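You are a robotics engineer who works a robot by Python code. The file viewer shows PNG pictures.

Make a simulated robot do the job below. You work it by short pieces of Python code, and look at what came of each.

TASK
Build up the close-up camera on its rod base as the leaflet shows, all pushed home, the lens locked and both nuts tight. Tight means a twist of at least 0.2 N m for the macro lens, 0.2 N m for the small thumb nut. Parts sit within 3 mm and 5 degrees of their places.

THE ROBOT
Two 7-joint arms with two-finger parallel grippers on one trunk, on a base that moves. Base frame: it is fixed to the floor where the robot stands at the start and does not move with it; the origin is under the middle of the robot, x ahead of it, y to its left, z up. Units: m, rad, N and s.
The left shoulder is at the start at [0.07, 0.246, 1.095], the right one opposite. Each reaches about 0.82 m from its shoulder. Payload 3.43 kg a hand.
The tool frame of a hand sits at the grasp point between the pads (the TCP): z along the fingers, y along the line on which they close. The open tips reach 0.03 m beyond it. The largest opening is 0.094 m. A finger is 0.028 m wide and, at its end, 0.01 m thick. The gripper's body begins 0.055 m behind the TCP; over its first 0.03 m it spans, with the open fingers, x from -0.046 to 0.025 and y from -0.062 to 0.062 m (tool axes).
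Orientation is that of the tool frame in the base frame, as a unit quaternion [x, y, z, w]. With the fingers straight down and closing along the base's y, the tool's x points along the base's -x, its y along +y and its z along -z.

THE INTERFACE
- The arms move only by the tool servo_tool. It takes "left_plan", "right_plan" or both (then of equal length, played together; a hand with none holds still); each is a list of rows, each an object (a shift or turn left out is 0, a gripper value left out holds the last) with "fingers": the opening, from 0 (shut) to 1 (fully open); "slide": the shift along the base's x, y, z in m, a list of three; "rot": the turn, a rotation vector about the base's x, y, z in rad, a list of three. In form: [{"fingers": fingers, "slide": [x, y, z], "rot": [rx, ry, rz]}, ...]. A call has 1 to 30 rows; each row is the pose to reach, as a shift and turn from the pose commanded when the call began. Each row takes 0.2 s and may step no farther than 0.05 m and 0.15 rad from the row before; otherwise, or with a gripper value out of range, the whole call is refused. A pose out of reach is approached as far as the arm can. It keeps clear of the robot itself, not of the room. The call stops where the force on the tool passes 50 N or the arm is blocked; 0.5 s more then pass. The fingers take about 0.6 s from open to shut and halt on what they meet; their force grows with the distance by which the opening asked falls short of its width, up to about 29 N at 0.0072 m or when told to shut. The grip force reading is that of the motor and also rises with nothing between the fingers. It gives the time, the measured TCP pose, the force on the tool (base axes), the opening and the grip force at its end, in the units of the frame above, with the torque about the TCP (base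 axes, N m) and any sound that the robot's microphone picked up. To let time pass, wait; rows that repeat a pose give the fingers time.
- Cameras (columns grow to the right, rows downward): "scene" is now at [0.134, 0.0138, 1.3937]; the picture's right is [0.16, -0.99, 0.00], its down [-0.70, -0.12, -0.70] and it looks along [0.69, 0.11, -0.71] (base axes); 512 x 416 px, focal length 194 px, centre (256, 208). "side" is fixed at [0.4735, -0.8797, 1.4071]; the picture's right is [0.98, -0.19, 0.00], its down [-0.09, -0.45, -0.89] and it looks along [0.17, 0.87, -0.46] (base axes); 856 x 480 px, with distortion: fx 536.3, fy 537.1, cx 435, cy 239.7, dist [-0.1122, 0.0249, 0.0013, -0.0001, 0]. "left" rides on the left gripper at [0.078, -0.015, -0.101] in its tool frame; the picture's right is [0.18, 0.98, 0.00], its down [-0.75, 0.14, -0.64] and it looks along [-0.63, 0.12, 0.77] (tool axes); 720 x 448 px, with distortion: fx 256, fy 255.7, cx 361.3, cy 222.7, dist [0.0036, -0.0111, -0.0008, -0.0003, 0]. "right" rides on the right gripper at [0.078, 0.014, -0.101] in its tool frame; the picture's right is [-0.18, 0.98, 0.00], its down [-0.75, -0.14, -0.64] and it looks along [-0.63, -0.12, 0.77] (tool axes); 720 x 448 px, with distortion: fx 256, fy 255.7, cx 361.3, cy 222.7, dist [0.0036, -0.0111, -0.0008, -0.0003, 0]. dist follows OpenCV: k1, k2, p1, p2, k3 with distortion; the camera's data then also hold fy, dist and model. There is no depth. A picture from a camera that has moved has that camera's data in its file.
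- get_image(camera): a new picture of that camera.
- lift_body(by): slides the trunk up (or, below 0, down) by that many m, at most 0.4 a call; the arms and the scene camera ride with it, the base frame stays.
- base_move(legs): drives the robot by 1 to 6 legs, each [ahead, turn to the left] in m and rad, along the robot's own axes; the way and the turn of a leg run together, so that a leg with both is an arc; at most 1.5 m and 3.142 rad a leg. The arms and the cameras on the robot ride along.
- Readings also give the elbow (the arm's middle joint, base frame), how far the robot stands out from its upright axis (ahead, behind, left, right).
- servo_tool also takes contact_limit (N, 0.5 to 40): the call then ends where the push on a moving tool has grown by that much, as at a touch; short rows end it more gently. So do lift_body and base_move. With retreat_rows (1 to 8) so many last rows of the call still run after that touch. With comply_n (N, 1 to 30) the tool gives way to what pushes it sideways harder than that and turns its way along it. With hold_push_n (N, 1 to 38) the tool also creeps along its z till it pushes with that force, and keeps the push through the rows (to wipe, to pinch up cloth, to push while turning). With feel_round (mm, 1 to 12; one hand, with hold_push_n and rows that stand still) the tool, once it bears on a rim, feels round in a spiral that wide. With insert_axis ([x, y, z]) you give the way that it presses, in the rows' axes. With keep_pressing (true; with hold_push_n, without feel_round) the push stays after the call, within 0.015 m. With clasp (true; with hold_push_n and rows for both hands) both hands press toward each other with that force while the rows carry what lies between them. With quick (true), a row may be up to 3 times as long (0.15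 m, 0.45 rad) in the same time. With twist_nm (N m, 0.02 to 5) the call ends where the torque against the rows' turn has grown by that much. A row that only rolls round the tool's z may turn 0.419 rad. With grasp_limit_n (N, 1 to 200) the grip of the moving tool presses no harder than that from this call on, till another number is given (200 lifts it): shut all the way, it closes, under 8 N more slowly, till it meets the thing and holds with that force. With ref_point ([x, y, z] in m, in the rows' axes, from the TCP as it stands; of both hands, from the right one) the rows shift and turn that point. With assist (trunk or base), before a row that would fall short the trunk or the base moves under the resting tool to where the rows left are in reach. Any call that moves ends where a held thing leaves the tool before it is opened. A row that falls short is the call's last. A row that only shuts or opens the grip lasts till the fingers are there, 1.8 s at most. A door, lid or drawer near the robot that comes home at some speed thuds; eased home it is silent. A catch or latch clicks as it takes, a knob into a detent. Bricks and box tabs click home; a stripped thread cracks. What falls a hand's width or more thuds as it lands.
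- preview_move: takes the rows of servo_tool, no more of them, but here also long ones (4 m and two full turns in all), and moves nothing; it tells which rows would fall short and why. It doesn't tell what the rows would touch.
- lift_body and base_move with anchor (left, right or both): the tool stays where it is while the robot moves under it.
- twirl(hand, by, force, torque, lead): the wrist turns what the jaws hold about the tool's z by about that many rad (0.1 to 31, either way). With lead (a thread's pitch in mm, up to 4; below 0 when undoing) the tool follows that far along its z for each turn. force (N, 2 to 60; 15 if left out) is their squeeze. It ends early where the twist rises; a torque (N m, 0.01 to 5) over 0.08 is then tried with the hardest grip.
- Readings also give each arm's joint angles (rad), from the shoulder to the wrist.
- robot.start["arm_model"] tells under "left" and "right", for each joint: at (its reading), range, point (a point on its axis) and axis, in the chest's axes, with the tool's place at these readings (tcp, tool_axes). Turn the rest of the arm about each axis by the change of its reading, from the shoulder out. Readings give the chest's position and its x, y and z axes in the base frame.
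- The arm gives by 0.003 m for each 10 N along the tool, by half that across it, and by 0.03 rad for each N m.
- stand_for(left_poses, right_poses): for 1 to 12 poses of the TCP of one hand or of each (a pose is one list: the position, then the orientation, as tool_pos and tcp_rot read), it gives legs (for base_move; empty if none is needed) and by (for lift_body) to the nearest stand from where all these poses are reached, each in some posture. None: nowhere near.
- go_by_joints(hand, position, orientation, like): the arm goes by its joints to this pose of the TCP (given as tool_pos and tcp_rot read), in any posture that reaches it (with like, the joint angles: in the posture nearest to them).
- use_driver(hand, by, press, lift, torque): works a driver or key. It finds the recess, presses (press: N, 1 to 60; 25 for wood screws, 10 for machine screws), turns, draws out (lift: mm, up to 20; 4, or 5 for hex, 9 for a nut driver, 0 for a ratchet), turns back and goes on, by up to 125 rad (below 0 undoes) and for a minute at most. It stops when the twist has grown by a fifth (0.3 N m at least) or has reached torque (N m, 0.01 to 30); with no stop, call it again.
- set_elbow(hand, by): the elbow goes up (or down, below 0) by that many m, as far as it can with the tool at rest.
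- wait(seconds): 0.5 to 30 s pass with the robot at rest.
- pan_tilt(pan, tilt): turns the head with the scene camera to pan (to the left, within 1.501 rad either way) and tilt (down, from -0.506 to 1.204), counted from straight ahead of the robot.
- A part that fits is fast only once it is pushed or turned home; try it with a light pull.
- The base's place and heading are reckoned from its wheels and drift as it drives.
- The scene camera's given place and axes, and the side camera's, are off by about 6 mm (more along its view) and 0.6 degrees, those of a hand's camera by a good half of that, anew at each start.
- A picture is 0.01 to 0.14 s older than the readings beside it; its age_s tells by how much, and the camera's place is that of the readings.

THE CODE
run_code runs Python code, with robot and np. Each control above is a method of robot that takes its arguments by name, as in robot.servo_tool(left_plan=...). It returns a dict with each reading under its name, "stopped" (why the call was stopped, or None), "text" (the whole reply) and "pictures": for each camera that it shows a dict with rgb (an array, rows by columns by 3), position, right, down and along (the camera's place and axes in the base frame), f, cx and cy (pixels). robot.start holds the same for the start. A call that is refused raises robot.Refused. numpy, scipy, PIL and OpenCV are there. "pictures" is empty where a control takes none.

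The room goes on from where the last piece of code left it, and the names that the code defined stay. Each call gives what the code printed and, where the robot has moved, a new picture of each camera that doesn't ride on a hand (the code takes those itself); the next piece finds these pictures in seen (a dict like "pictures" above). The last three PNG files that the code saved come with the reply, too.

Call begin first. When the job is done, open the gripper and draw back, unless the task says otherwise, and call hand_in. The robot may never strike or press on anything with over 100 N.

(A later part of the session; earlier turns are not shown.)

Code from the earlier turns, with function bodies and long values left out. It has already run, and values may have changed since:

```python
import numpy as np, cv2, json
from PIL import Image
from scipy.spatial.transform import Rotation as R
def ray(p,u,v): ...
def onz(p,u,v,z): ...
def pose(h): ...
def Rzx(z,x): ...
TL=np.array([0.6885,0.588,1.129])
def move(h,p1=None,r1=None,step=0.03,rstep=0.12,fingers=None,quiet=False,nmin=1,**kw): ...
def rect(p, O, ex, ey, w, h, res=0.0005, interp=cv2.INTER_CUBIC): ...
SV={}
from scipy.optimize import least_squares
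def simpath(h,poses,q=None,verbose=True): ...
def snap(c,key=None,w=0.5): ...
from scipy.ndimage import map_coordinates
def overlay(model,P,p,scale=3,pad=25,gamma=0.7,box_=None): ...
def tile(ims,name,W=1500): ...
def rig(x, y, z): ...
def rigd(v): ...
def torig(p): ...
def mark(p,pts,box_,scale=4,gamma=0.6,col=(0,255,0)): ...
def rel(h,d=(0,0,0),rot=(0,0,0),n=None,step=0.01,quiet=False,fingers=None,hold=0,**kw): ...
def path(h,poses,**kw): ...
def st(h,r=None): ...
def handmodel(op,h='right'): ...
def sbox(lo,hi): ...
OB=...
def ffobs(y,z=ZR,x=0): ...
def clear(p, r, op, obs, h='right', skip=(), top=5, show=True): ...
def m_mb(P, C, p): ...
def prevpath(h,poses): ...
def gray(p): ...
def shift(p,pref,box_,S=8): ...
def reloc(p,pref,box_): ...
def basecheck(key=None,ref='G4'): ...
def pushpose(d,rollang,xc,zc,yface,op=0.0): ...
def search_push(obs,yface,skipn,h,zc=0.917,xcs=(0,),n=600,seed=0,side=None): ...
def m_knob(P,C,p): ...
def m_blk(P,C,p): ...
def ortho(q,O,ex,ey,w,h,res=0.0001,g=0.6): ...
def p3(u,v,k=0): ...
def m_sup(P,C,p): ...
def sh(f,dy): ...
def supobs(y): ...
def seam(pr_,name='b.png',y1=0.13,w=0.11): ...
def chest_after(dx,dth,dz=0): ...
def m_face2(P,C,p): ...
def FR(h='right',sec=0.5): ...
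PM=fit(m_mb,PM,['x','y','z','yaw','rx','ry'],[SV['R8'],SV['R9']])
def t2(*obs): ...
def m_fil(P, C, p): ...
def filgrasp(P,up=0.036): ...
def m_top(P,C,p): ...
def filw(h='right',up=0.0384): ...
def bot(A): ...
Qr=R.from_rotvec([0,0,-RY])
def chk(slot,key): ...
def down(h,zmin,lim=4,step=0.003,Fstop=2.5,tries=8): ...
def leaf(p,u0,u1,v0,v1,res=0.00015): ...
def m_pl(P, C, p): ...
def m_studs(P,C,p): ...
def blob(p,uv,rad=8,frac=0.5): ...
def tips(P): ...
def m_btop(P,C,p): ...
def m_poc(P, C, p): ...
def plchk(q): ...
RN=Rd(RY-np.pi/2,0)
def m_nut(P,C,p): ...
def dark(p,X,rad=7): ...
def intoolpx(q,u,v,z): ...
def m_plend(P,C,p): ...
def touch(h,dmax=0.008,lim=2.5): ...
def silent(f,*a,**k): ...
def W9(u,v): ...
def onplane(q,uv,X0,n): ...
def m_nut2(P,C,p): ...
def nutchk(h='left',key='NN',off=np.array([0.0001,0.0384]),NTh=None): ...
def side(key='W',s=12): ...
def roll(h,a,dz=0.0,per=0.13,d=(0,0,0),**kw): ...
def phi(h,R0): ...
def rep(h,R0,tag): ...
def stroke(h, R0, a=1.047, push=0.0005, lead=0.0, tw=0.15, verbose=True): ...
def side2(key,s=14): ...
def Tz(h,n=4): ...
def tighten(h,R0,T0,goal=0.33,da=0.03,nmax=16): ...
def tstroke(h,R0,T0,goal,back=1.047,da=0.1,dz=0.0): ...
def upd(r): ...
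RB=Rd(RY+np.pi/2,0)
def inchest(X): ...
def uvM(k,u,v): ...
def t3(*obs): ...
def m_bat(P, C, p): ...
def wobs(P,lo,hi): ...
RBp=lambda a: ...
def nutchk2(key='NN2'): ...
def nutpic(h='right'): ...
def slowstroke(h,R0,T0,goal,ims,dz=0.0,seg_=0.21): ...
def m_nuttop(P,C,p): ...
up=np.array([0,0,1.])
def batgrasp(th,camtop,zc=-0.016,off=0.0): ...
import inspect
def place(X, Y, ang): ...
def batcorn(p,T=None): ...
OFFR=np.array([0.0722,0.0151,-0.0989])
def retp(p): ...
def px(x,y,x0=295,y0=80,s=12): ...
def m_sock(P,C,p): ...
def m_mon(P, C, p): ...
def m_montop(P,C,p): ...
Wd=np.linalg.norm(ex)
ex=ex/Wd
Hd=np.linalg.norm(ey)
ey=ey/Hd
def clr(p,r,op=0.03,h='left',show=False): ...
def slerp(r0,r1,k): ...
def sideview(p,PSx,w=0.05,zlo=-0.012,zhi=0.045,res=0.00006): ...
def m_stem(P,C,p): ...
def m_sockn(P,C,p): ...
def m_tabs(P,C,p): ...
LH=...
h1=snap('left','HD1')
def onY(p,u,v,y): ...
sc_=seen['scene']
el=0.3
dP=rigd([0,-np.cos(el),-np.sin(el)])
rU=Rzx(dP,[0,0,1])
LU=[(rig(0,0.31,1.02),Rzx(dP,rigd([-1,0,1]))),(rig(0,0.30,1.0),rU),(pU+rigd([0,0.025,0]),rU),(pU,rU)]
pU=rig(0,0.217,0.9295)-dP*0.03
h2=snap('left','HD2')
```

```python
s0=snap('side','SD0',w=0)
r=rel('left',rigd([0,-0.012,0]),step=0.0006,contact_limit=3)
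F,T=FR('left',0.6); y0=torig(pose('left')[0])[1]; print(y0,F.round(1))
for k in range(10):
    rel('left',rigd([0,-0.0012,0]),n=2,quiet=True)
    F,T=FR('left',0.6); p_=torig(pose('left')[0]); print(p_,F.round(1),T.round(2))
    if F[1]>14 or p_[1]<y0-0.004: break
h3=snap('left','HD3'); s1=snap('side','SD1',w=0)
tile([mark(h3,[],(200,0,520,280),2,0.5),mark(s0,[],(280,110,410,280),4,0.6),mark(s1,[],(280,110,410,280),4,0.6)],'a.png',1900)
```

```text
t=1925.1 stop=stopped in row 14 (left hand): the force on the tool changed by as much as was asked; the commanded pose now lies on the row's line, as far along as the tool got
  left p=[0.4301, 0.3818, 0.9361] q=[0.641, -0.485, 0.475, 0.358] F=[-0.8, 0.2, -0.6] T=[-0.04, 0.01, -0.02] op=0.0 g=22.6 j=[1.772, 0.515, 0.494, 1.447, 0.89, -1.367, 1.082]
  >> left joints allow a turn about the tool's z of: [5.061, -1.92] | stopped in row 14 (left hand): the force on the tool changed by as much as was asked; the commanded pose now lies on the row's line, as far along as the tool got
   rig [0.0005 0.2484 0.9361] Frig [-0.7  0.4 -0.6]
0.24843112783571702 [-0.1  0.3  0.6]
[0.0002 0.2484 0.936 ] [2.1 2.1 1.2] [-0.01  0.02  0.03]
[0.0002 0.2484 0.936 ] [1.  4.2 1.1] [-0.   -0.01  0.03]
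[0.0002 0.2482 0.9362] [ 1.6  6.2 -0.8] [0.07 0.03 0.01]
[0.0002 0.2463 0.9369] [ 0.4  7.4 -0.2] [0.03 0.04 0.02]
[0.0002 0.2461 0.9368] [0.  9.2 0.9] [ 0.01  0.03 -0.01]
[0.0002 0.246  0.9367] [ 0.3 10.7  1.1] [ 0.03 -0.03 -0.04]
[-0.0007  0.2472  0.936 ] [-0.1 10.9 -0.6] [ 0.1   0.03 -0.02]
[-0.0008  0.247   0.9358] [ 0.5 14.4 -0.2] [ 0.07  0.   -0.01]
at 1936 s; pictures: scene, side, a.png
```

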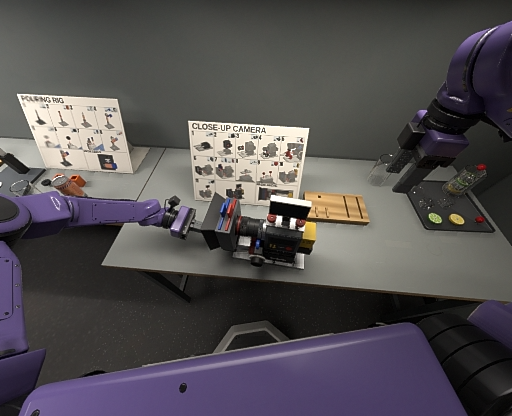

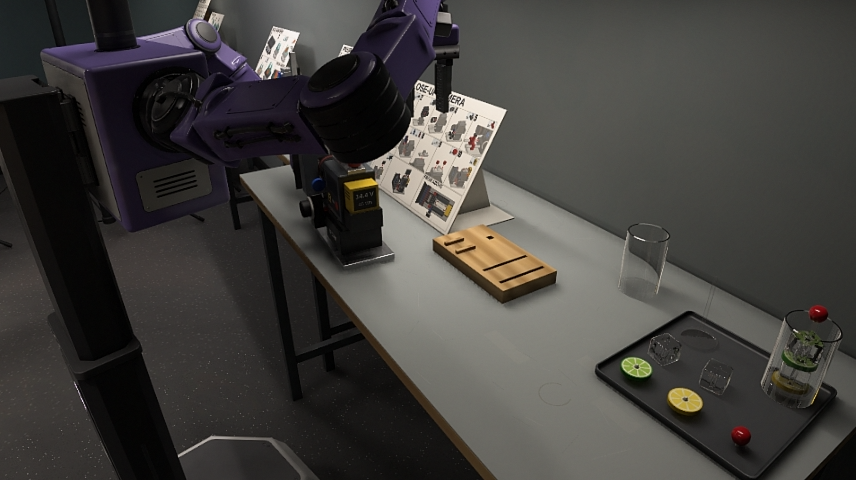

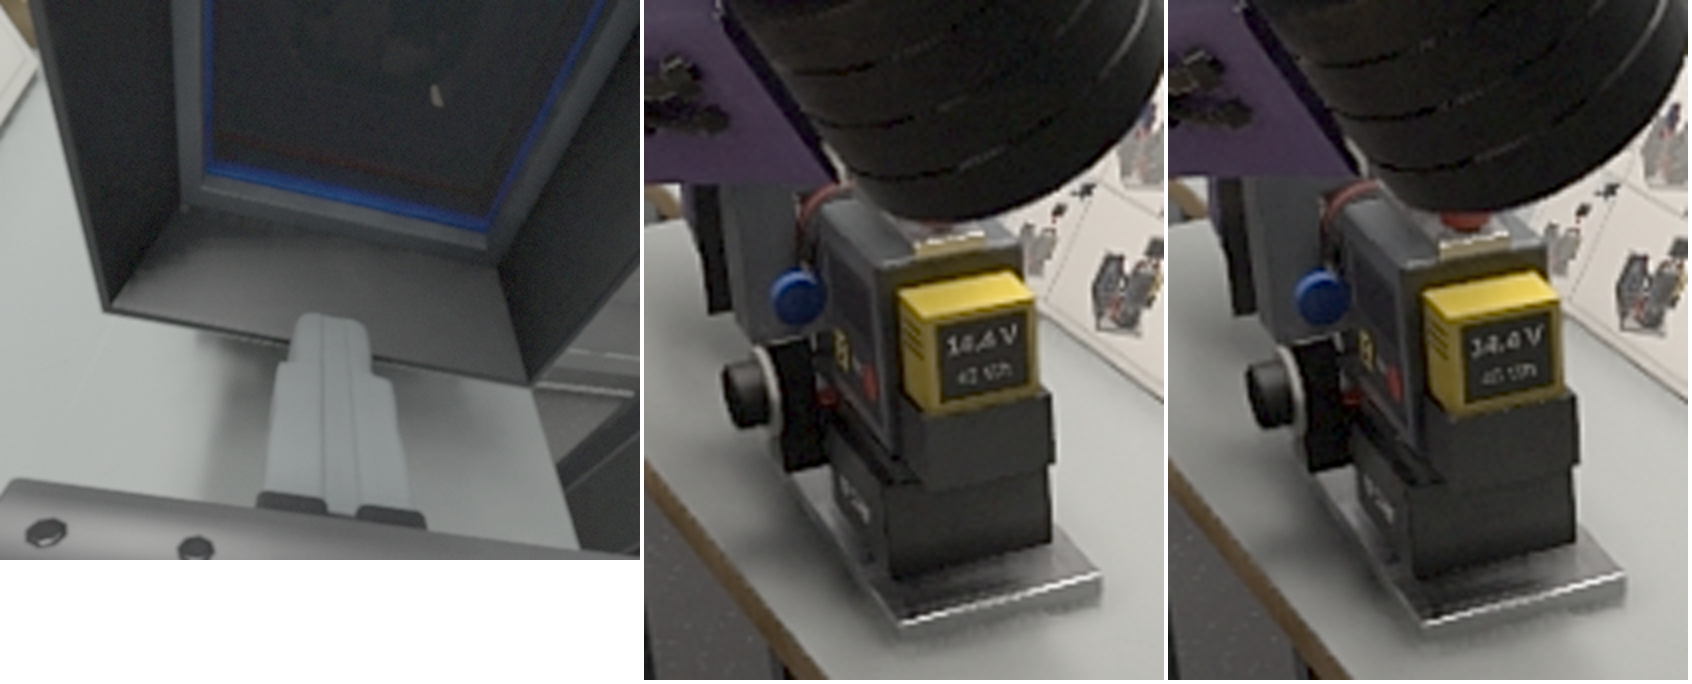

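```python
rel('left',rigd([0,0.012,0]),step=0.002,quiet=True); print(FR('left'))
path('left',[(pU+rigd([0,0.035,0.005]),rU),LU[1],LU[0],LH[3],LH[2],(rig(-0.03,0.31,1.17),RN)],step=0.012)
OF={**OB,**ffobs(0.066),**supobs(0.0885)}
OF.update(mframe=sbox([-0.06,0.141,0.937],[0.06,0.183,1.053]),mclamp=sbox([-0.046,0.141,0.896],[0.046,0.183,0.94]),hood=sbox([-0.068,0.183,0.926],[0.068,0.218,1.063]),tabs=sbox([-0.018,0.147,1.05],[0.018,0.178,1.088]),mon=sbox([-0.012,-0.048,1.07],[0.012,0.054,1.152]))
def sidepush(el,az,xh,xt,zt,yface=0.0985):
    d=np.array([np.cos(el)*np.cos(az),-np.cos(el)*np.sin(az),-np.sin(el)])
    r=Rzx(d,xh); hm=handmodel(0.0,'left'); F=np.vstack([hm['fingerP'],hm['fingerM']]); W=r.apply(F)
    p=np.array([xt,0.11,zt])-d*0.03; X=p+W
    sel=X[(X[:,0]>-0.045)&(X[:,2]<0.9225)&(X[:,2]>0.897)]
    if len(sel)<3: return None
    p[1]+=yface-sel[:,1].min(); c=sel[sel[:,1]<sel[:,1].min()+0.001]
    return p,r,c.mean(0),len(c)
for el in (0.5,0.7):
  for az in (0.0,0.2,0.35):
    for nm,xh in (('up',[0,0,1]),('-y',[0,-1,0])):
      for xt,zt in ((-0.045,0.915),(-0.03,0.932),(-0.042,0.925)):
        o=sidepush(el,az,xh,xt,zt)
        if o is None: continue
        c=clear(o[0],o[1],0.0,OF,'left',skip=[('finger','subar')],show=False)
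        if c>0.001: print(el,az,nm,xt,zt,o[2].round(3),o[3],end=''); clear(o[0],o[1],0.0,OF,'left',skip=[('finger','subar')],top=4)
```

```text
(array([ 0.0274,  0.0962, -0.2   ]), array([0.0027, 0.0096, 0.01  ]))
t=1950.7 stop=None
  left p=[0.3843, 0.4324, 1.1698] q=[0.601, 0.799, -0.001, 0.001] F=[-0.6, -0.1, -0.3] T=[0.02, -0.02, -0.01] op=0.0 g=22.5 j=[2.576, 0.635, 0.784, 1.881, -0.377, -1.593, -0.565]
  >> left joints allow a turn about the tool's z of: [3.491, -4.538]
   elbow [0.0592, 0.4944, 1.4197] rig [-0.0296  0.3097  1.1698]
0.5 0.0 up -0.045 0.915 [-0.043  0.1    0.92 ] 6   fingerP/ffdisc 2.5, fingerM/rodN 7.6, fingerP/rodN 7.6, fingerP/ffknob 8.5
0.5 0.0 up -0.03 0.932 [-0.038  0.1    0.921] 5   fingerP/ffdisc 2.5, fingerM/rodN 3.5, fingerP/rodN 3.5, fingerP/ffknob 8.5
0.5 0.0 up -0.042 0.925 [-0.044  0.1    0.921] 2   fingerP/ffdisc 2.5, fingerP/ffknob 8.5, fingerM/rodN 9.8, fingerP/rodN 9.8
0.5 0.0 -y -0.045 0.915 [-0.043  0.096  0.92 ] 6   fingerM/rodN 7.6, fingerP/rodN 8.0, fingerM/ffdisc 8.5, fingerP/ffdisc 11.5
0.5 0.0 -y -0.042 0.925 [-0.044  0.096  0.921] 2   fingerM/ffdisc 8.5, fingerP/ffdisc 8.6, fingerP/rodN 9.8, fingerM/rodN 10.9
0.5 0.2 up -0.045 0.915 [-0.044  0.1    0.921] 2   fingerM/rodN 5.9, fingerP/ffdisc 7.6, fingerP/rodN 7.6, fingerM/mframe 12.3
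0.5 0.2 up -0.03 0.932 [-0.04   0.102  0.921] 5   fingerM/rodN 2.3, fingerP/rodN 3.4, fingerP/ffdisc 8.6, fingerM/mframe 11.2
0.5 0.2 up -0.042 0.925 [-0.045  0.106  0.921] 1   fingerP/ffdisc 1.2, fingerP/ffknob 7.8, fingerM/rodN 7.9, fingerP/fftower 9.7
0.5 0.2 -y -0.045 0.915 [-0.044  0.096  0.921] 1   fingerM/rodN 5.1, fingerP/rodN 5.7, fingerM/mframe 9.7, fingerM/mclamp 12.6
0.5 0.2 -y -0.042 0.925 [-0.045  0.104  0.922] 1   fingerM/ffdisc 5.9, fingerP/ffdisc 6.1, fingerP/rodN 7.4, fingerM/rodN 8.7
0.5 0.35 up -0.045 0.915 [-0.045  0.099  0.922] 1   fingerM/rodN 4.6, fingerP/rodN 7.7, fingerM/mframe 8.7, fingerP/ffdisc 10.7
0.5 0.35 up -0.042 0.925 [-0.044  0.109  0.921] 1   fingerP/ffdisc 2.5, fingerM/rodN 6.5, fingerP/fftower 9.3, fingerP/ffknob 9.4
0.5 0.35 -y -0.045 0.915 [-0.045  0.1    0.922] 1   fingerM/rodN 3.3, fingerP/rodN 4.0, body/hood 6.8, fingerM/mframe 9.3
0.5 0.35 -y -0.042 0.925 [-0.045  0.108  0.922] 1   fingerP/rodN 5.7, fingerM/ffdisc 5.7, fingerP/ffdisc 5.7, fingerM/rodN 7.0
0.7 0.0 up -0.045 0.915 [-0.042  0.1    0.92 ] 8   fingerP/ffdisc 2.5, fingerM/rodN 6.6, fingerP/rodN 6.6, fingerP/ffknob 8.5
0.7 0.0 up -0.03 0.932 [-0.039  0.1    0.921] 1   fingerP/ffdisc 2.5, fingerM/rodN 6.2, fingerP/rodN 6.2, fingerP/ffknob 8.9
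0.7 0.0 up -0.042 0.925 [-0.045  0.1    0.922] 1   fingerP/ffdisc 2.5, fingerP/ffknob 8.5, fingerM/rodN 10.7, fingerP/rodN 10.7
0.7 0.0 -y -0.045 0.915 [-0.043  0.096  0.919] 10   fingerM/rodN 6.6, fingerP/rodN 8.0, fingerM/ffdisc 8.5, fingerP/ffdisc 9.1
0.7 0.0 -y -0.042 0.925 [-0.045  0.096  0.922] 1   body/mframe 7.1, fingerP/ffdisc 8.5, fingerM/ffdisc 8.7, fingerP/rodN 10.7
0.7 0.2 up -0.045 0.915 [-0.044  0.1    0.92 ] 5   fingerM/rodN 5.1, fingerP/rodN 6.6, cam/mframe 6.7, fingerP/ffdisc 7.8
0.7 0.2 up -0.03 0.932 [-0.041  0.102  0.921] 1   fingerM/rodN 4.9, body/hood 5.4, body/mframe 5.6, fingerP/rodN 6.1
0.7 0.2 -y -0.045 0.915 [-0.043  0.096  0.921] 4   body/mframe 3.0, fingerM/rodN 4.4, fingerP/rodN 6.1, fingerM/mframe 9.2
0.7 0.35 up -0.045 0.915 [-0.044  0.099  0.92 ] 2   body/hood 1.7, cam/mframe 3.2, fingerM/rodN 4.1, fingerP/rodN 6.7
at 1951 s; pictures: scene, side
```

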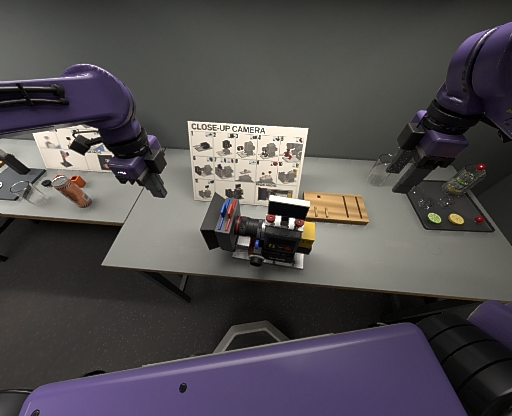

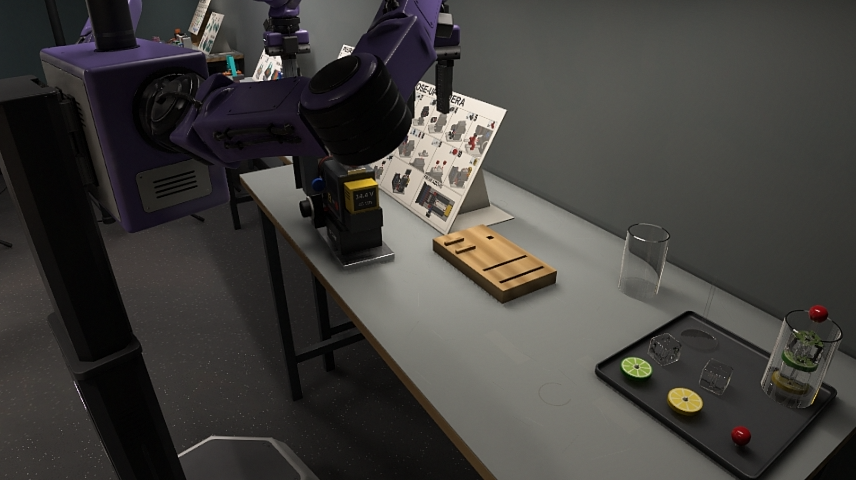

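```python
def postpush(el,az,xt=0.004,zt=0.940,yface=0.0965):
    d=np.array([np.cos(el)*np.cos(az),-np.cos(el)*np.sin(az),-np.sin(el)])
    r=Rzx(d,[0,0,1]); hm=handmodel(0.0,'left'); F=np.vstack([hm['fingerP'],hm['fingerM']]); W=r.apply(F)
    p=np.array([xt,0.11,zt])-d*0.03; X=p+W
    sel=X[(X[:,0]>-0.008)]; p[1]+=yface-sel[:,1].min()
    return p,r
for el in (0.0,0.1,0.2):
  for az in (0.1,0.15,0.2):
    p_,r_=postpush(el,az); print(el,az,p_.round(4),end=''); clear(p_,r_,0.0,OF,'left',skip=[('finger','supost'),('finger','supad')],top=6)
p_,r_=postpush(0.1,0.15); pw,rw=rig(*p_),Qr.inv()*r_
print(robot.stand_for(left_poses=[list(pw)+list(rw.as_quat()),list(pw-rw.apply([0,0,0.08]))+list(rw.as_quat())])['text'])
for k,(u,v) in (('PK1',(650,150)),('MN1',(690,170)),('PK1',(655,268)),('ML1',(372,130)),('ML1',(300,110))): print(k,onz(SV[k],u,v,0.0).round(2))
tile([mark(SV[k],[],(400,0,720,448),2,0.5) for k in ('PK1','SK1','MN2')],'a.png',1990)
```

```text
0.0 0.1 [-0.0259  0.1094  0.94  ]   body/ffknob -4.8, fingerP/subar 2.0, fingerP/rodN 7.5, fingerM/rodN 7.5, fingerP/ffdisc 7.8, fingerM/subar 8.2
0.0 0.15 [-0.0257  0.1109  0.94  ]   body/ffknob -2.8, fingerP/subar 2.0, body/hood 3.8, fingerM/rodN 7.5, fingerP/rodN 7.5, fingerM/subar 8.1
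0.0 0.2 [-0.0254  0.1123  0.94  ]   body/ffknob -1.3, body/hood -1.0, fingerP/subar 2.0, fingerM/mframe 5.3, body/mframe 7.1, fingerP/rodN 7.5
0.1 0.1 [-0.0257  0.1096  0.943 ]   body/ffknob -5.2, fingerP/subar 2.1, body/hood 7.4, fingerP/ffdisc 7.9, fingerM/subar 8.5, fingerM/lens 8.7
0.1 0.15 [-0.0255  0.1111  0.943 ]   body/ffknob -3.2, fingerP/subar 2.1, body/hood 2.8, body/mframe 7.9, fingerM/mframe 8.5, fingerM/subar 8.6
0.1 0.2 [-0.0253  0.1125  0.943 ]   body/ffknob -1.3, body/hood -1.2, fingerP/subar 2.1, body/mframe 4.2, fingerM/mframe 5.0, fingerM/mclamp 7.8
0.2 0.1 [-0.0253  0.1097  0.946 ]   body/ffknob -5.4, fingerP/subar 2.3, body/hood 6.7, fingerM/lens 7.3, fingerP/lens 7.6, body/ffdisc 7.6
0.2 0.15 [-0.0251  0.1112  0.946 ]   body/ffknob -3.6, fingerP/subar 2.3, body/hood 2.6, body/mframe 4.2, fingerM/lens 7.1, fingerP/lens 7.6
0.2 0.2 [-0.0248  0.1127  0.946 ]   body/ffknob -1.5, body/hood -1.4, body/mframe 0.5, fingerP/subar 2.3, fingerM/mframe 4.8, fingerM/lens 6.9
legs: []
by: 0.0
PK1 [-0.93  0.33  0.  ]
MN1 [-0.96  0.27  0.  ]
PK1 [-1.69  1.16  0.  ]
ML1 [ 0.5  -0.77  0.  ]
ML1 [ 0.1  -0.67  0.  ]
at 1951 s; pictures: scene, side, a.png
```

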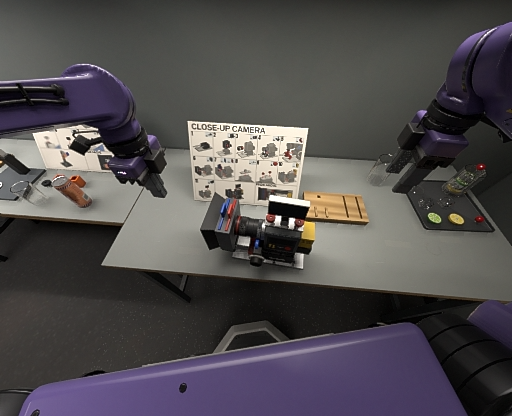

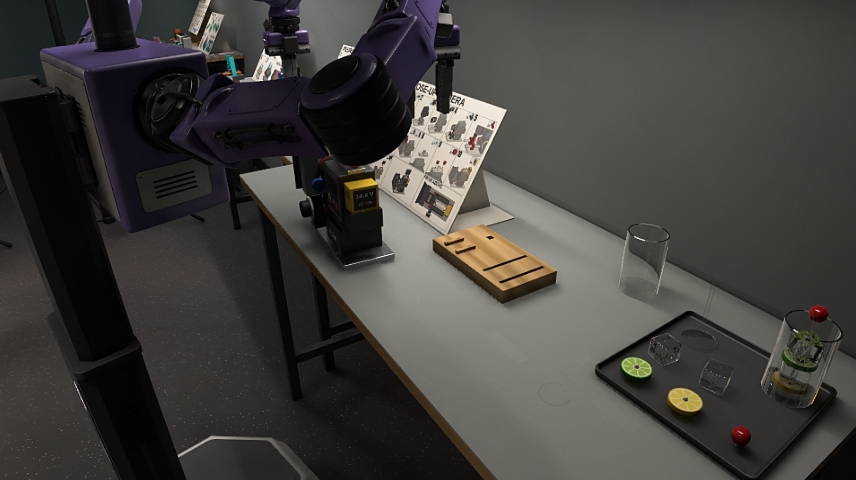

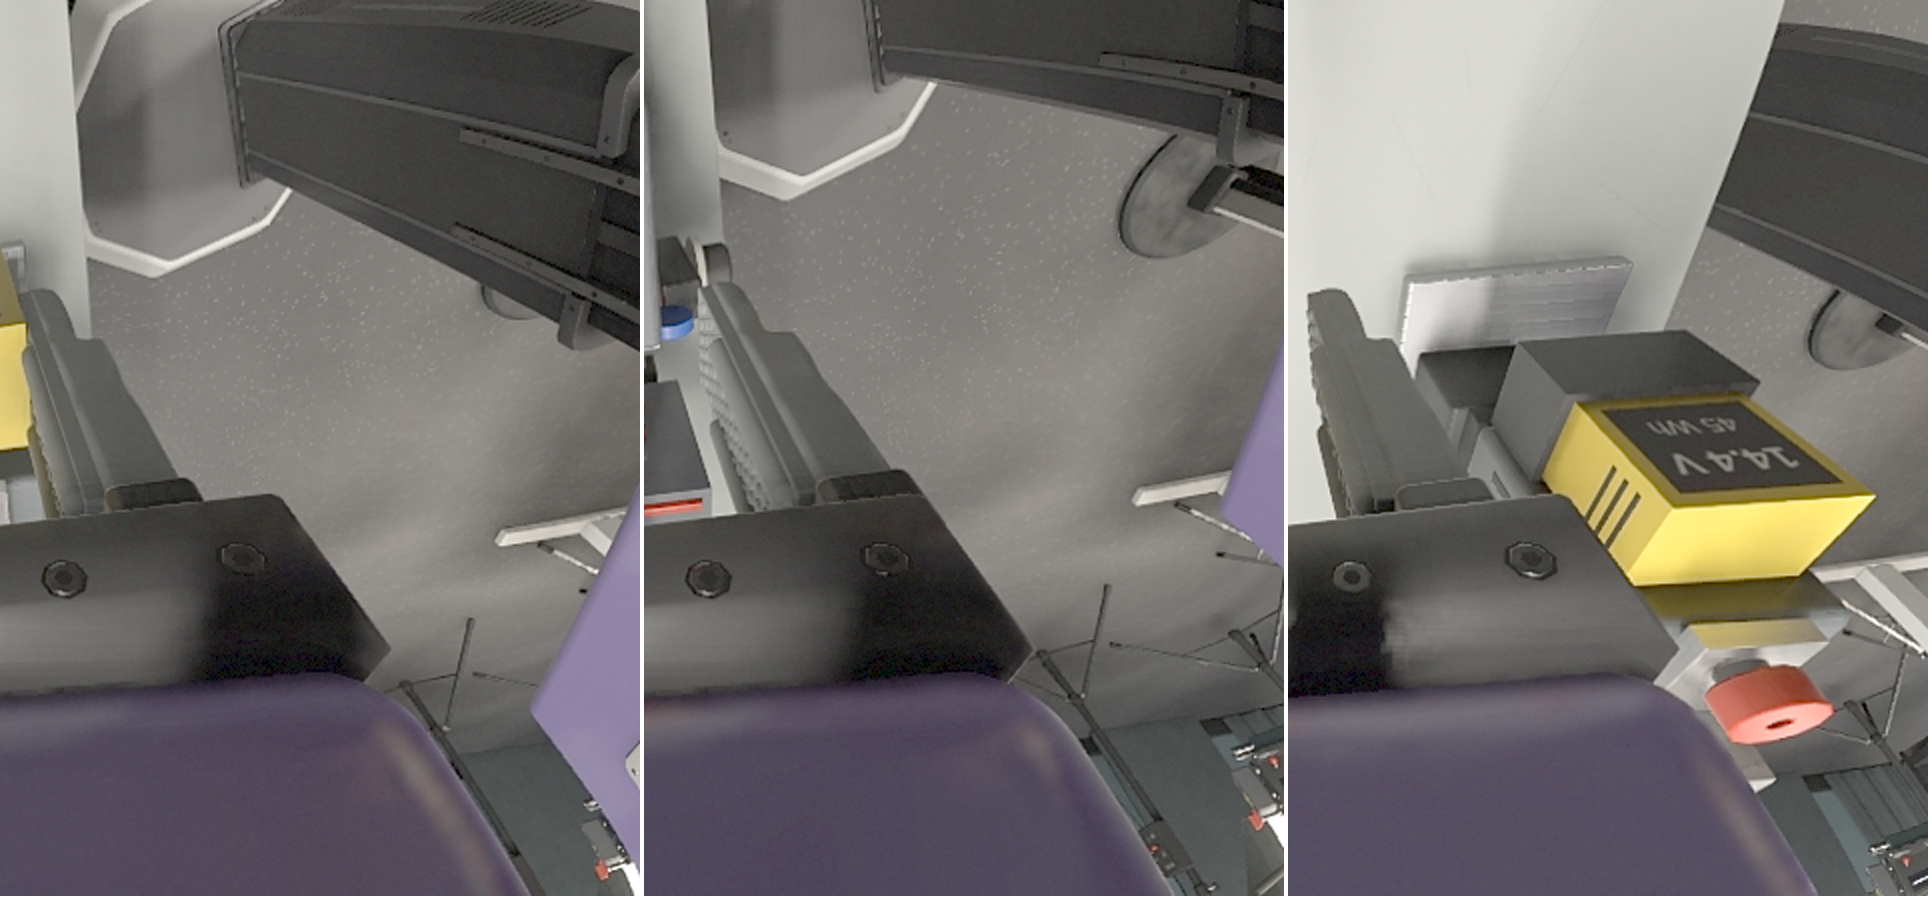

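```python
path('right',[(rig(0.03,-0.10,1.24),RB),(rig(0.0,-0.03,1.23),RB)],step=0.02,fingers=0.9)
LT=[(rig(-0.09,0.20,1.17),RN),(rig(-0.088,0.161,1.14),RN)]
for b,rb in LT+[(rig(-0.088,0.161,1.062),RN),(rig(-0.07,0.161,1.062),RN)]: clear(torig(b),Qr*rb,0.0,OF,'left',top=3)
path('left',LT,step=0.012)
r=move('left',rig(-0.088,0.161,1.064),RN,contact_limit=3,step=0.004)
r=move('left',rig(-0.076,0.161,1.064),RN,contact_limit=3,step=0.002)
w0=snap('right','WG0'); l0=snap('left','WG0l',w=0)
tile([mark(w0,[],(280,100,480,280),4,0.6),mark(l0,[],(260,60,560,260),3,0.6)],'a.png',1900)
```

```text
t=1954.3 stop=None
  right p=[0.5077, 0.1142, 1.2295] q=[0.799, -0.601, -0.001, 0.002] F=[-0.7, -0.8, 0.0] T=[-0.03, -0.01, 0.01] op=0.0844 g=0.0 j=[2.325, 0.885, 1.36, 2.033, -0.258, -2.107, 0.592]
  >> right joints allow a turn about the tool's z of: [2.967, -4.363]
   elbow [0.535, -0.2114, 1.3588] rig [ 0.0017 -0.0302  1.2295]
   fingerP/hood 77.9, fingerM/hood 80.1, fingerP/tabs 81.3
   fingerP/hood 48.7, fingerM/hood 51.7, fingerP/mframe 59.8
   fingerP/hood 8.9, fingerP/mframe 12.0, fingerM/hood 21.5
   fingerP/mframe -3.0, fingerP/hood 8.0, fingerM/hood 8.2
t=1958.4 stop=None
  left p=[0.3707, 0.2749, 1.1416] q=[0.601, 0.799, -0.002, 0.003] F=[-1.0, -0.1, -0.3] T=[-0.02, -0.02, -0.01] op=0.0 g=22.3 j=[2.615, 0.38, 0.956, 2.094, -0.34, -1.332, -0.305]
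  >> left joints allow a turn about the tool's z of: [4.014, -3.665]
   elbow [0.1016, 0.4362, 1.455] rig [-0.0859  0.1619  1.1416]
t=1962.9 stop=None
  left p=[0.3672, 0.2729, 1.0645] q=[0.602, 0.799, 0.0, -0.002] F=[0.3, -0.7, 0.6] T=[-0.01, -0.01, -0.01] op=0.0 g=22.7 j=[2.498, 0.297, 0.88, 2.154, -0.56, -1.107, -0.283]
  >> left joints allow a turn about the tool's z of: [3.84, -4.189]
t=1964.8 stop=None
  left p=[0.3793, 0.2753, 1.0629] q=[0.601, 0.799, -0.001, -0.002] F=[-0.8, 0.0, 0.8] T=[0.04, 0.01, -0.02] op=0.0 g=22.4 j=[2.471, 0.279, 0.876, 2.103, -0.555, -1.119, -0.304]
  >> left joints allow a turn about the tool's z of: [3.84, -4.189]
at 1965 s; pictures: scene, side, a.png
```

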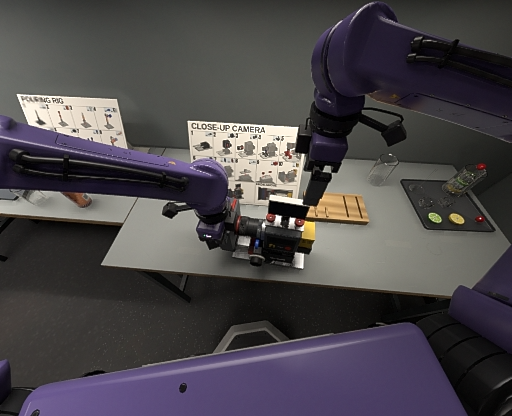

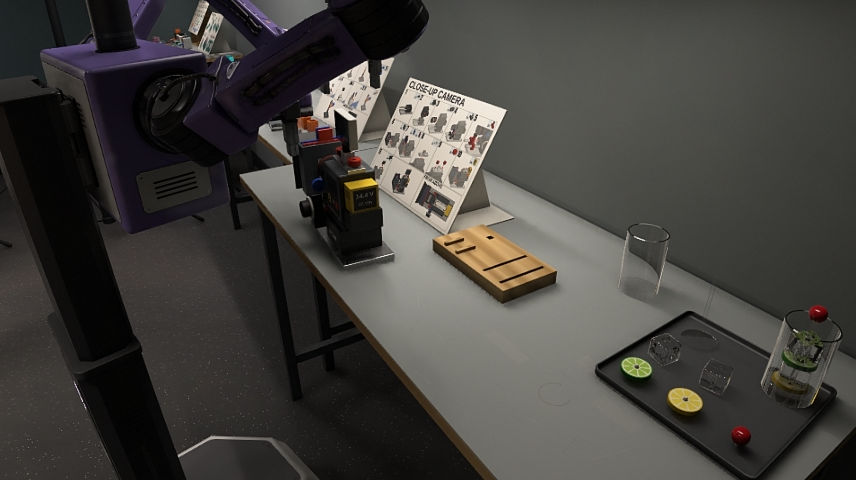

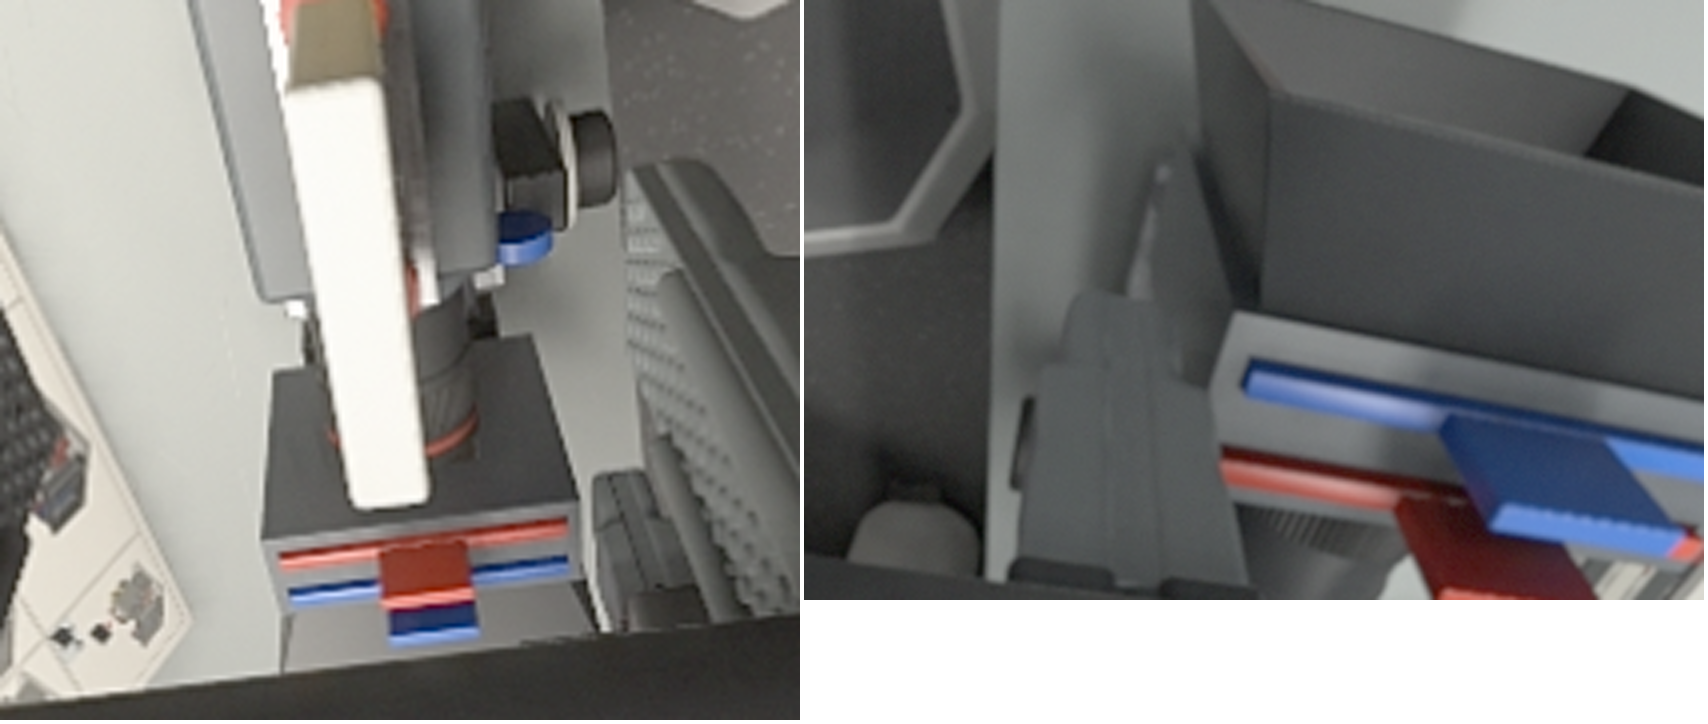

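```python
def shift(a,b,bx):
    x0,y0,x1,y1=bx; A=cv2.cvtColor(a['rgb'],cv2.COLOR_RGB2GRAY).astype(np.float32); B=cv2.cvtColor(b['rgb'],cv2.COLOR_RGB2GRAY).astype(np.float32)
    A=cv2.GaussianBlur(A,(0,0),0.8);B=cv2.GaussianBlur(B,(0,0),0.8)
    gx,gy=np.meshgrid(np.arange(x0,x1),np.arange(y0,y1)); t=A[y0:y1,x0:x1]; t=(t-t.mean())/t.std()
    def f(d):
        s=map_coordinates(B,[gy+d[1],gx+d[0]],order=1); return (((s-s.mean())/s.std())-t).ravel()
    return least_squares(f,[0.01,0.01],diff_step=None,x_scale=0.5).x
BXm=(340,226,368,256); BXr=(345,110,385,135)
for k in range(12):
    rel('left',rigd([0.001,0,0]),n=2,quiet=True)
    F,T=FR('left',0.6); w=snap('right',w=0)
    d=shift(w0,w,BXm)-shift(w0,w,BXr); print(torig(pose('left')[0]),F.round(1),'box shift px',d.round(2))
    if F[0]<-3.2 or abs(d[0])>1.3: break
w1=w
rel('left',rigd([-0.015,0,0]),step=0.002,quiet=True)
w2=snap('right','WG2'); print('after',(shift(w0,w2,BXm)-shift(w0,w2,BXr)).round(2))
tile([mark(p,[],(330,190,450,275),5,0.6) for p in (w0,w1,w2)],'a.png',1900)
```

```text
[-0.075   0.1604  1.0628] [ 0.2  0.5 -0.5] box shift px [0.03 0.19]
[-0.0725  0.1605  1.0631] [-0.1  0.4 -0.4] box shift px [0.02 0.18]
[-0.0719  0.1607  1.0646] [1.1 0.4 0.7] box shift px [0.03 0.02]
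[-0.0719  0.1613  1.0634] [-0.1 -0.1  1.4] box shift px [0.01 0.1 ]
[-0.0713  0.1594  1.0646] [0.6 0.7 0.5] box shift px [0.01 0.19]
[-0.07    0.161   1.0635] [0.1 0.2 0.2] box shift px [0.03 0.26]
[-0.0689  0.1599  1.0634] [ 0.  -1.  -0.4] box shift px [ 0.15 -0.12]
[-0.0684  0.1597  1.0636] [-1.6 -0.9  0.1] box shift px [ 0.07 -0.05]
[-0.0671  0.1611  1.0641] [-2.  -0.2  0.8] box shift px [-0.4   0.12]
[-0.0655  0.1606  1.064 ] [-2.7 -0.3  1.7] box shift px [-0.94  0.08]
[-0.0655  0.159   1.0643] [-3.9 -0.3  2.9] box shift px [-0.97  0.08]
after [-0.36  0.26]
at 1982 s; pictures: scene, side, a.png
```

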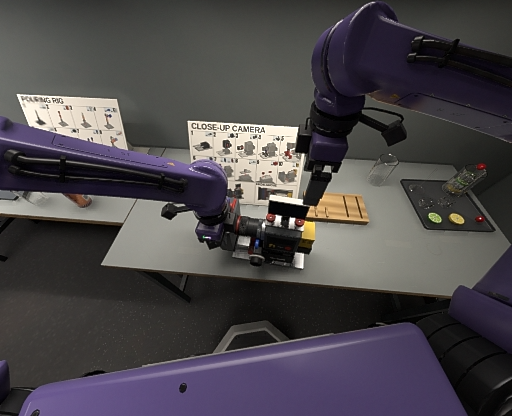

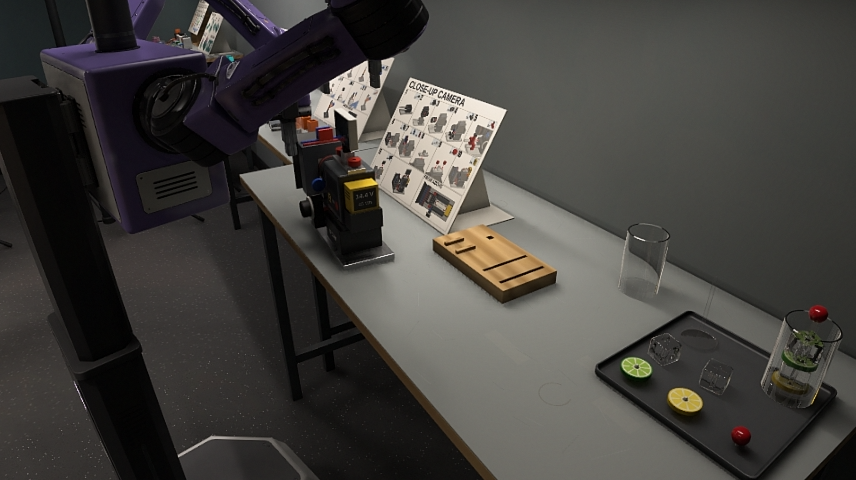

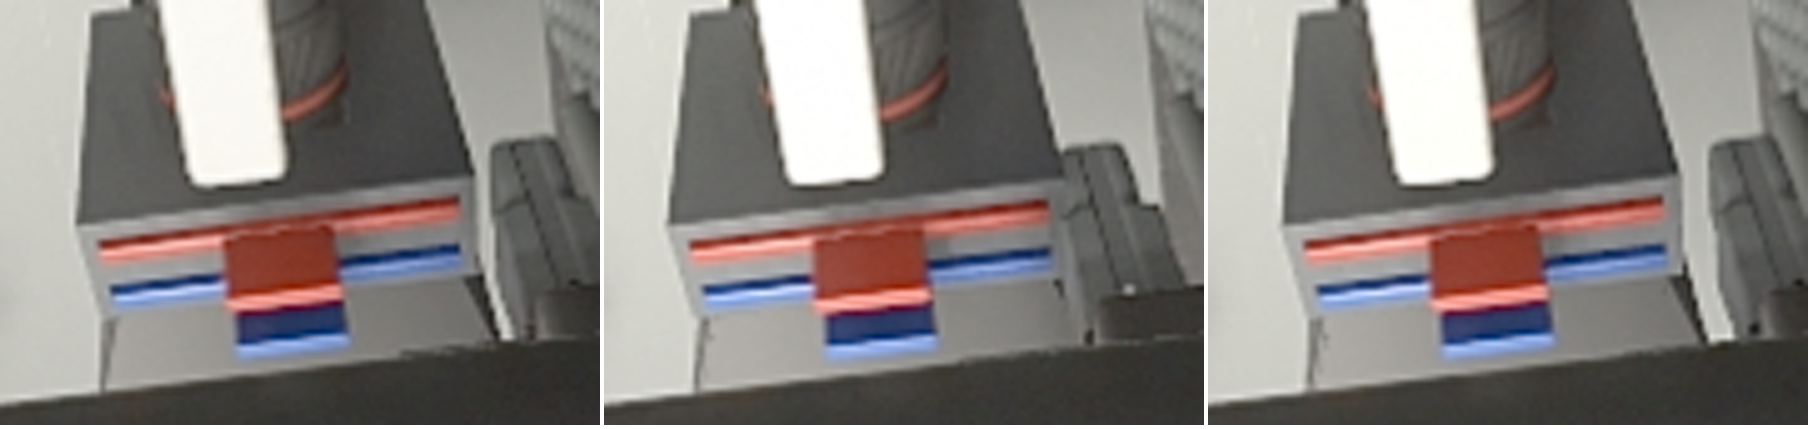

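```python
move('left',rig(-0.088,0.161,1.15),RN,step=0.008,quiet=True)
path('left',[(rig(-0.09,0.24,1.18),RN),(rig(-0.06,0.42,1.20),RN)],step=0.02,fingers=1.0)
RV=R.from_rotvec(rigd([-0.25,0,0]))*RB
print((Qr*RV).apply([0,0,1]))
pc_=rig(-0.015,0.136,1.22)-RV.apply(OFFR)
print(torig(pc_)); clear(torig(pc_),Qr*RV,0.085,OF,'right',top=4)
LV=[(rig(0,0.10,1.23),RB),(pc_+up*0.06,RV),(pc_,RV)]
a,ra=pose('right')
for b,rb in LV:
    print([round(clear(torig(a+(b-a)*k),Qr*slerp(ra,rb,k),0.085,OF,'right',show=False)*1000) for k in np.linspace(0,1,6)]); a,ra=b,rb
simpath('right',LV); prevpath('right',LV)
```

```text
t=1988.8 stop=None
  left p=[0.325, 0.5279, 1.1996] q=[0.602, 0.799, -0.003, 0.0] F=[0.0, -0.8, -0.4] T=[0.01, 0.02, 0.04] op=0.0941 g=0.1 j=[2.716, 0.876, 0.651, 1.836, -0.363, -1.829, -0.684]
  >> left joints allow a turn about the tool's z of: [3.142, -4.189]
   elbow [-0.0069, 0.5165, 1.3933] rig [-0.0605  0.4178  1.1996]
[ 0.     -0.2474 -0.9689]
[0.0001 0.1815 1.1063]
   fingerM/hood 10.8, fingerP/hood 10.8, fingerM/mframe 21.3, fingerP/mframe 21.3
[56, 56, 56, 56, 57, 65]
[65, 66, 73, 76, 64, 53]
[53, 43, 34, 27, 23, 11]
[0.47  0.239 1.23 ] q [ 2.24  0.45  1.4   1.72 -0.31 -1.98  0.62] m 0.53 e 0.000 leaf 0.271 zmin 1.200 elb [ 0.53 -0.09  1.39]
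[0.448 0.317 1.166] q [ 2.15  0.01  1.27  1.34 -0.23 -2.11  0.66] m 0.41 e 0.000 leaf 0.234 zmin 1.134 elb [0.48 0.03 1.37]
[0.448 0.317 1.106] q [ 2.02  0.02  1.26  1.4  -0.41 -2.    0.66] m 0.41 e 0.000 leaf 0.204 zmin 1.074 elb [0.5  0.04 1.34]
every row is in reach
at 1989 s; pictures: scene, side
```

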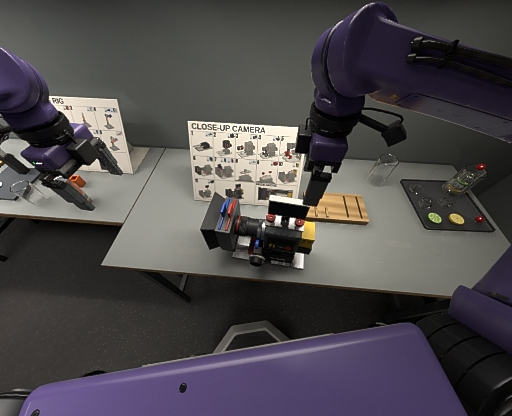

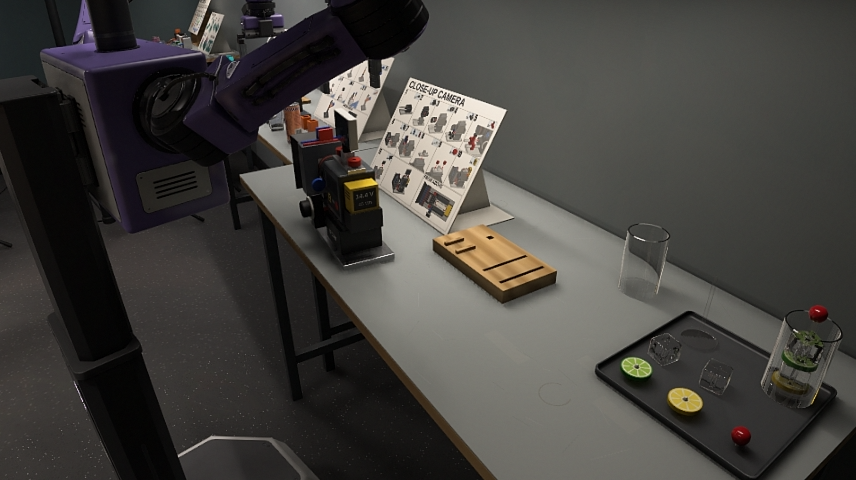

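```python
path('right',LV[:2],step=0.015); path('right',[(pc_+up*0.03,RV)],step=0.005,contact_limit=4)
v1=retp(snap('right','TV1'))
def topv(p,z,y1=0.23,w=0.24,res=0.0002):
    im=rect(p,rig(0.075,y1,z),rigd([0,-1,0]),rigd([-1,0,0]),w,0.17,res=res); im=((im/255.)**0.55*255).astype(np.uint8)
    for k in range(int(w*100)+1):
        x=int(k*0.01/res); cv2.line(im,(x,0),(x,15),(0,255,0),1); cv2.putText(im,'%d'%(round(y1*1000)-k*10),(x,30),0,0.4,(0,120,0))
    return im
a=topv(v1,1.02)
lf=rect(SV['RD2'],TL+ex*Wd*0.6+ey*Hd*0.66,ex,ey,Wd*0.4,Hd*0.34,res=0.00015)
tile([a,lf],'a.png',1500)
```

```text
t=1993.1 stop=None
  right p=[0.446, 0.3161, 1.1651] q=[0.791, -0.599, 0.101, 0.074] F=[-0.6, 0.6, 0.4] T=[-0.01, 0.02, -0.04] op=0.0844 g=0.0 j=[2.147, 0.007, 1.267, 1.346, -0.237, -2.103, 0.667]
  >> right joints allow a turn about the tool's z of: [2.094, -4.363]
   elbow [0.4835, 0.0333, 1.3708] rig [-0.0022  0.1809  1.1651]
t=1995.0 stop=None
  right p=[0.4473, 0.3185, 1.1373] q=[0.792, -0.598, 0.099, 0.077] F=[0.0, -0.7, 0.6] T=[0.01, -0.03, 0.0] op=0.0844 g=0.1 j=[2.086, 0.009, 1.26, 1.363, -0.314, -2.049, 0.653]
  >> right joints allow a turn about the tool's z of: [2.094, -4.363]
   elbow [0.4915, 0.0376, 1.3562] rig [-0.0003  0.1828  1.1373]
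at 1995 s; pictures: scene, side, a.png
```

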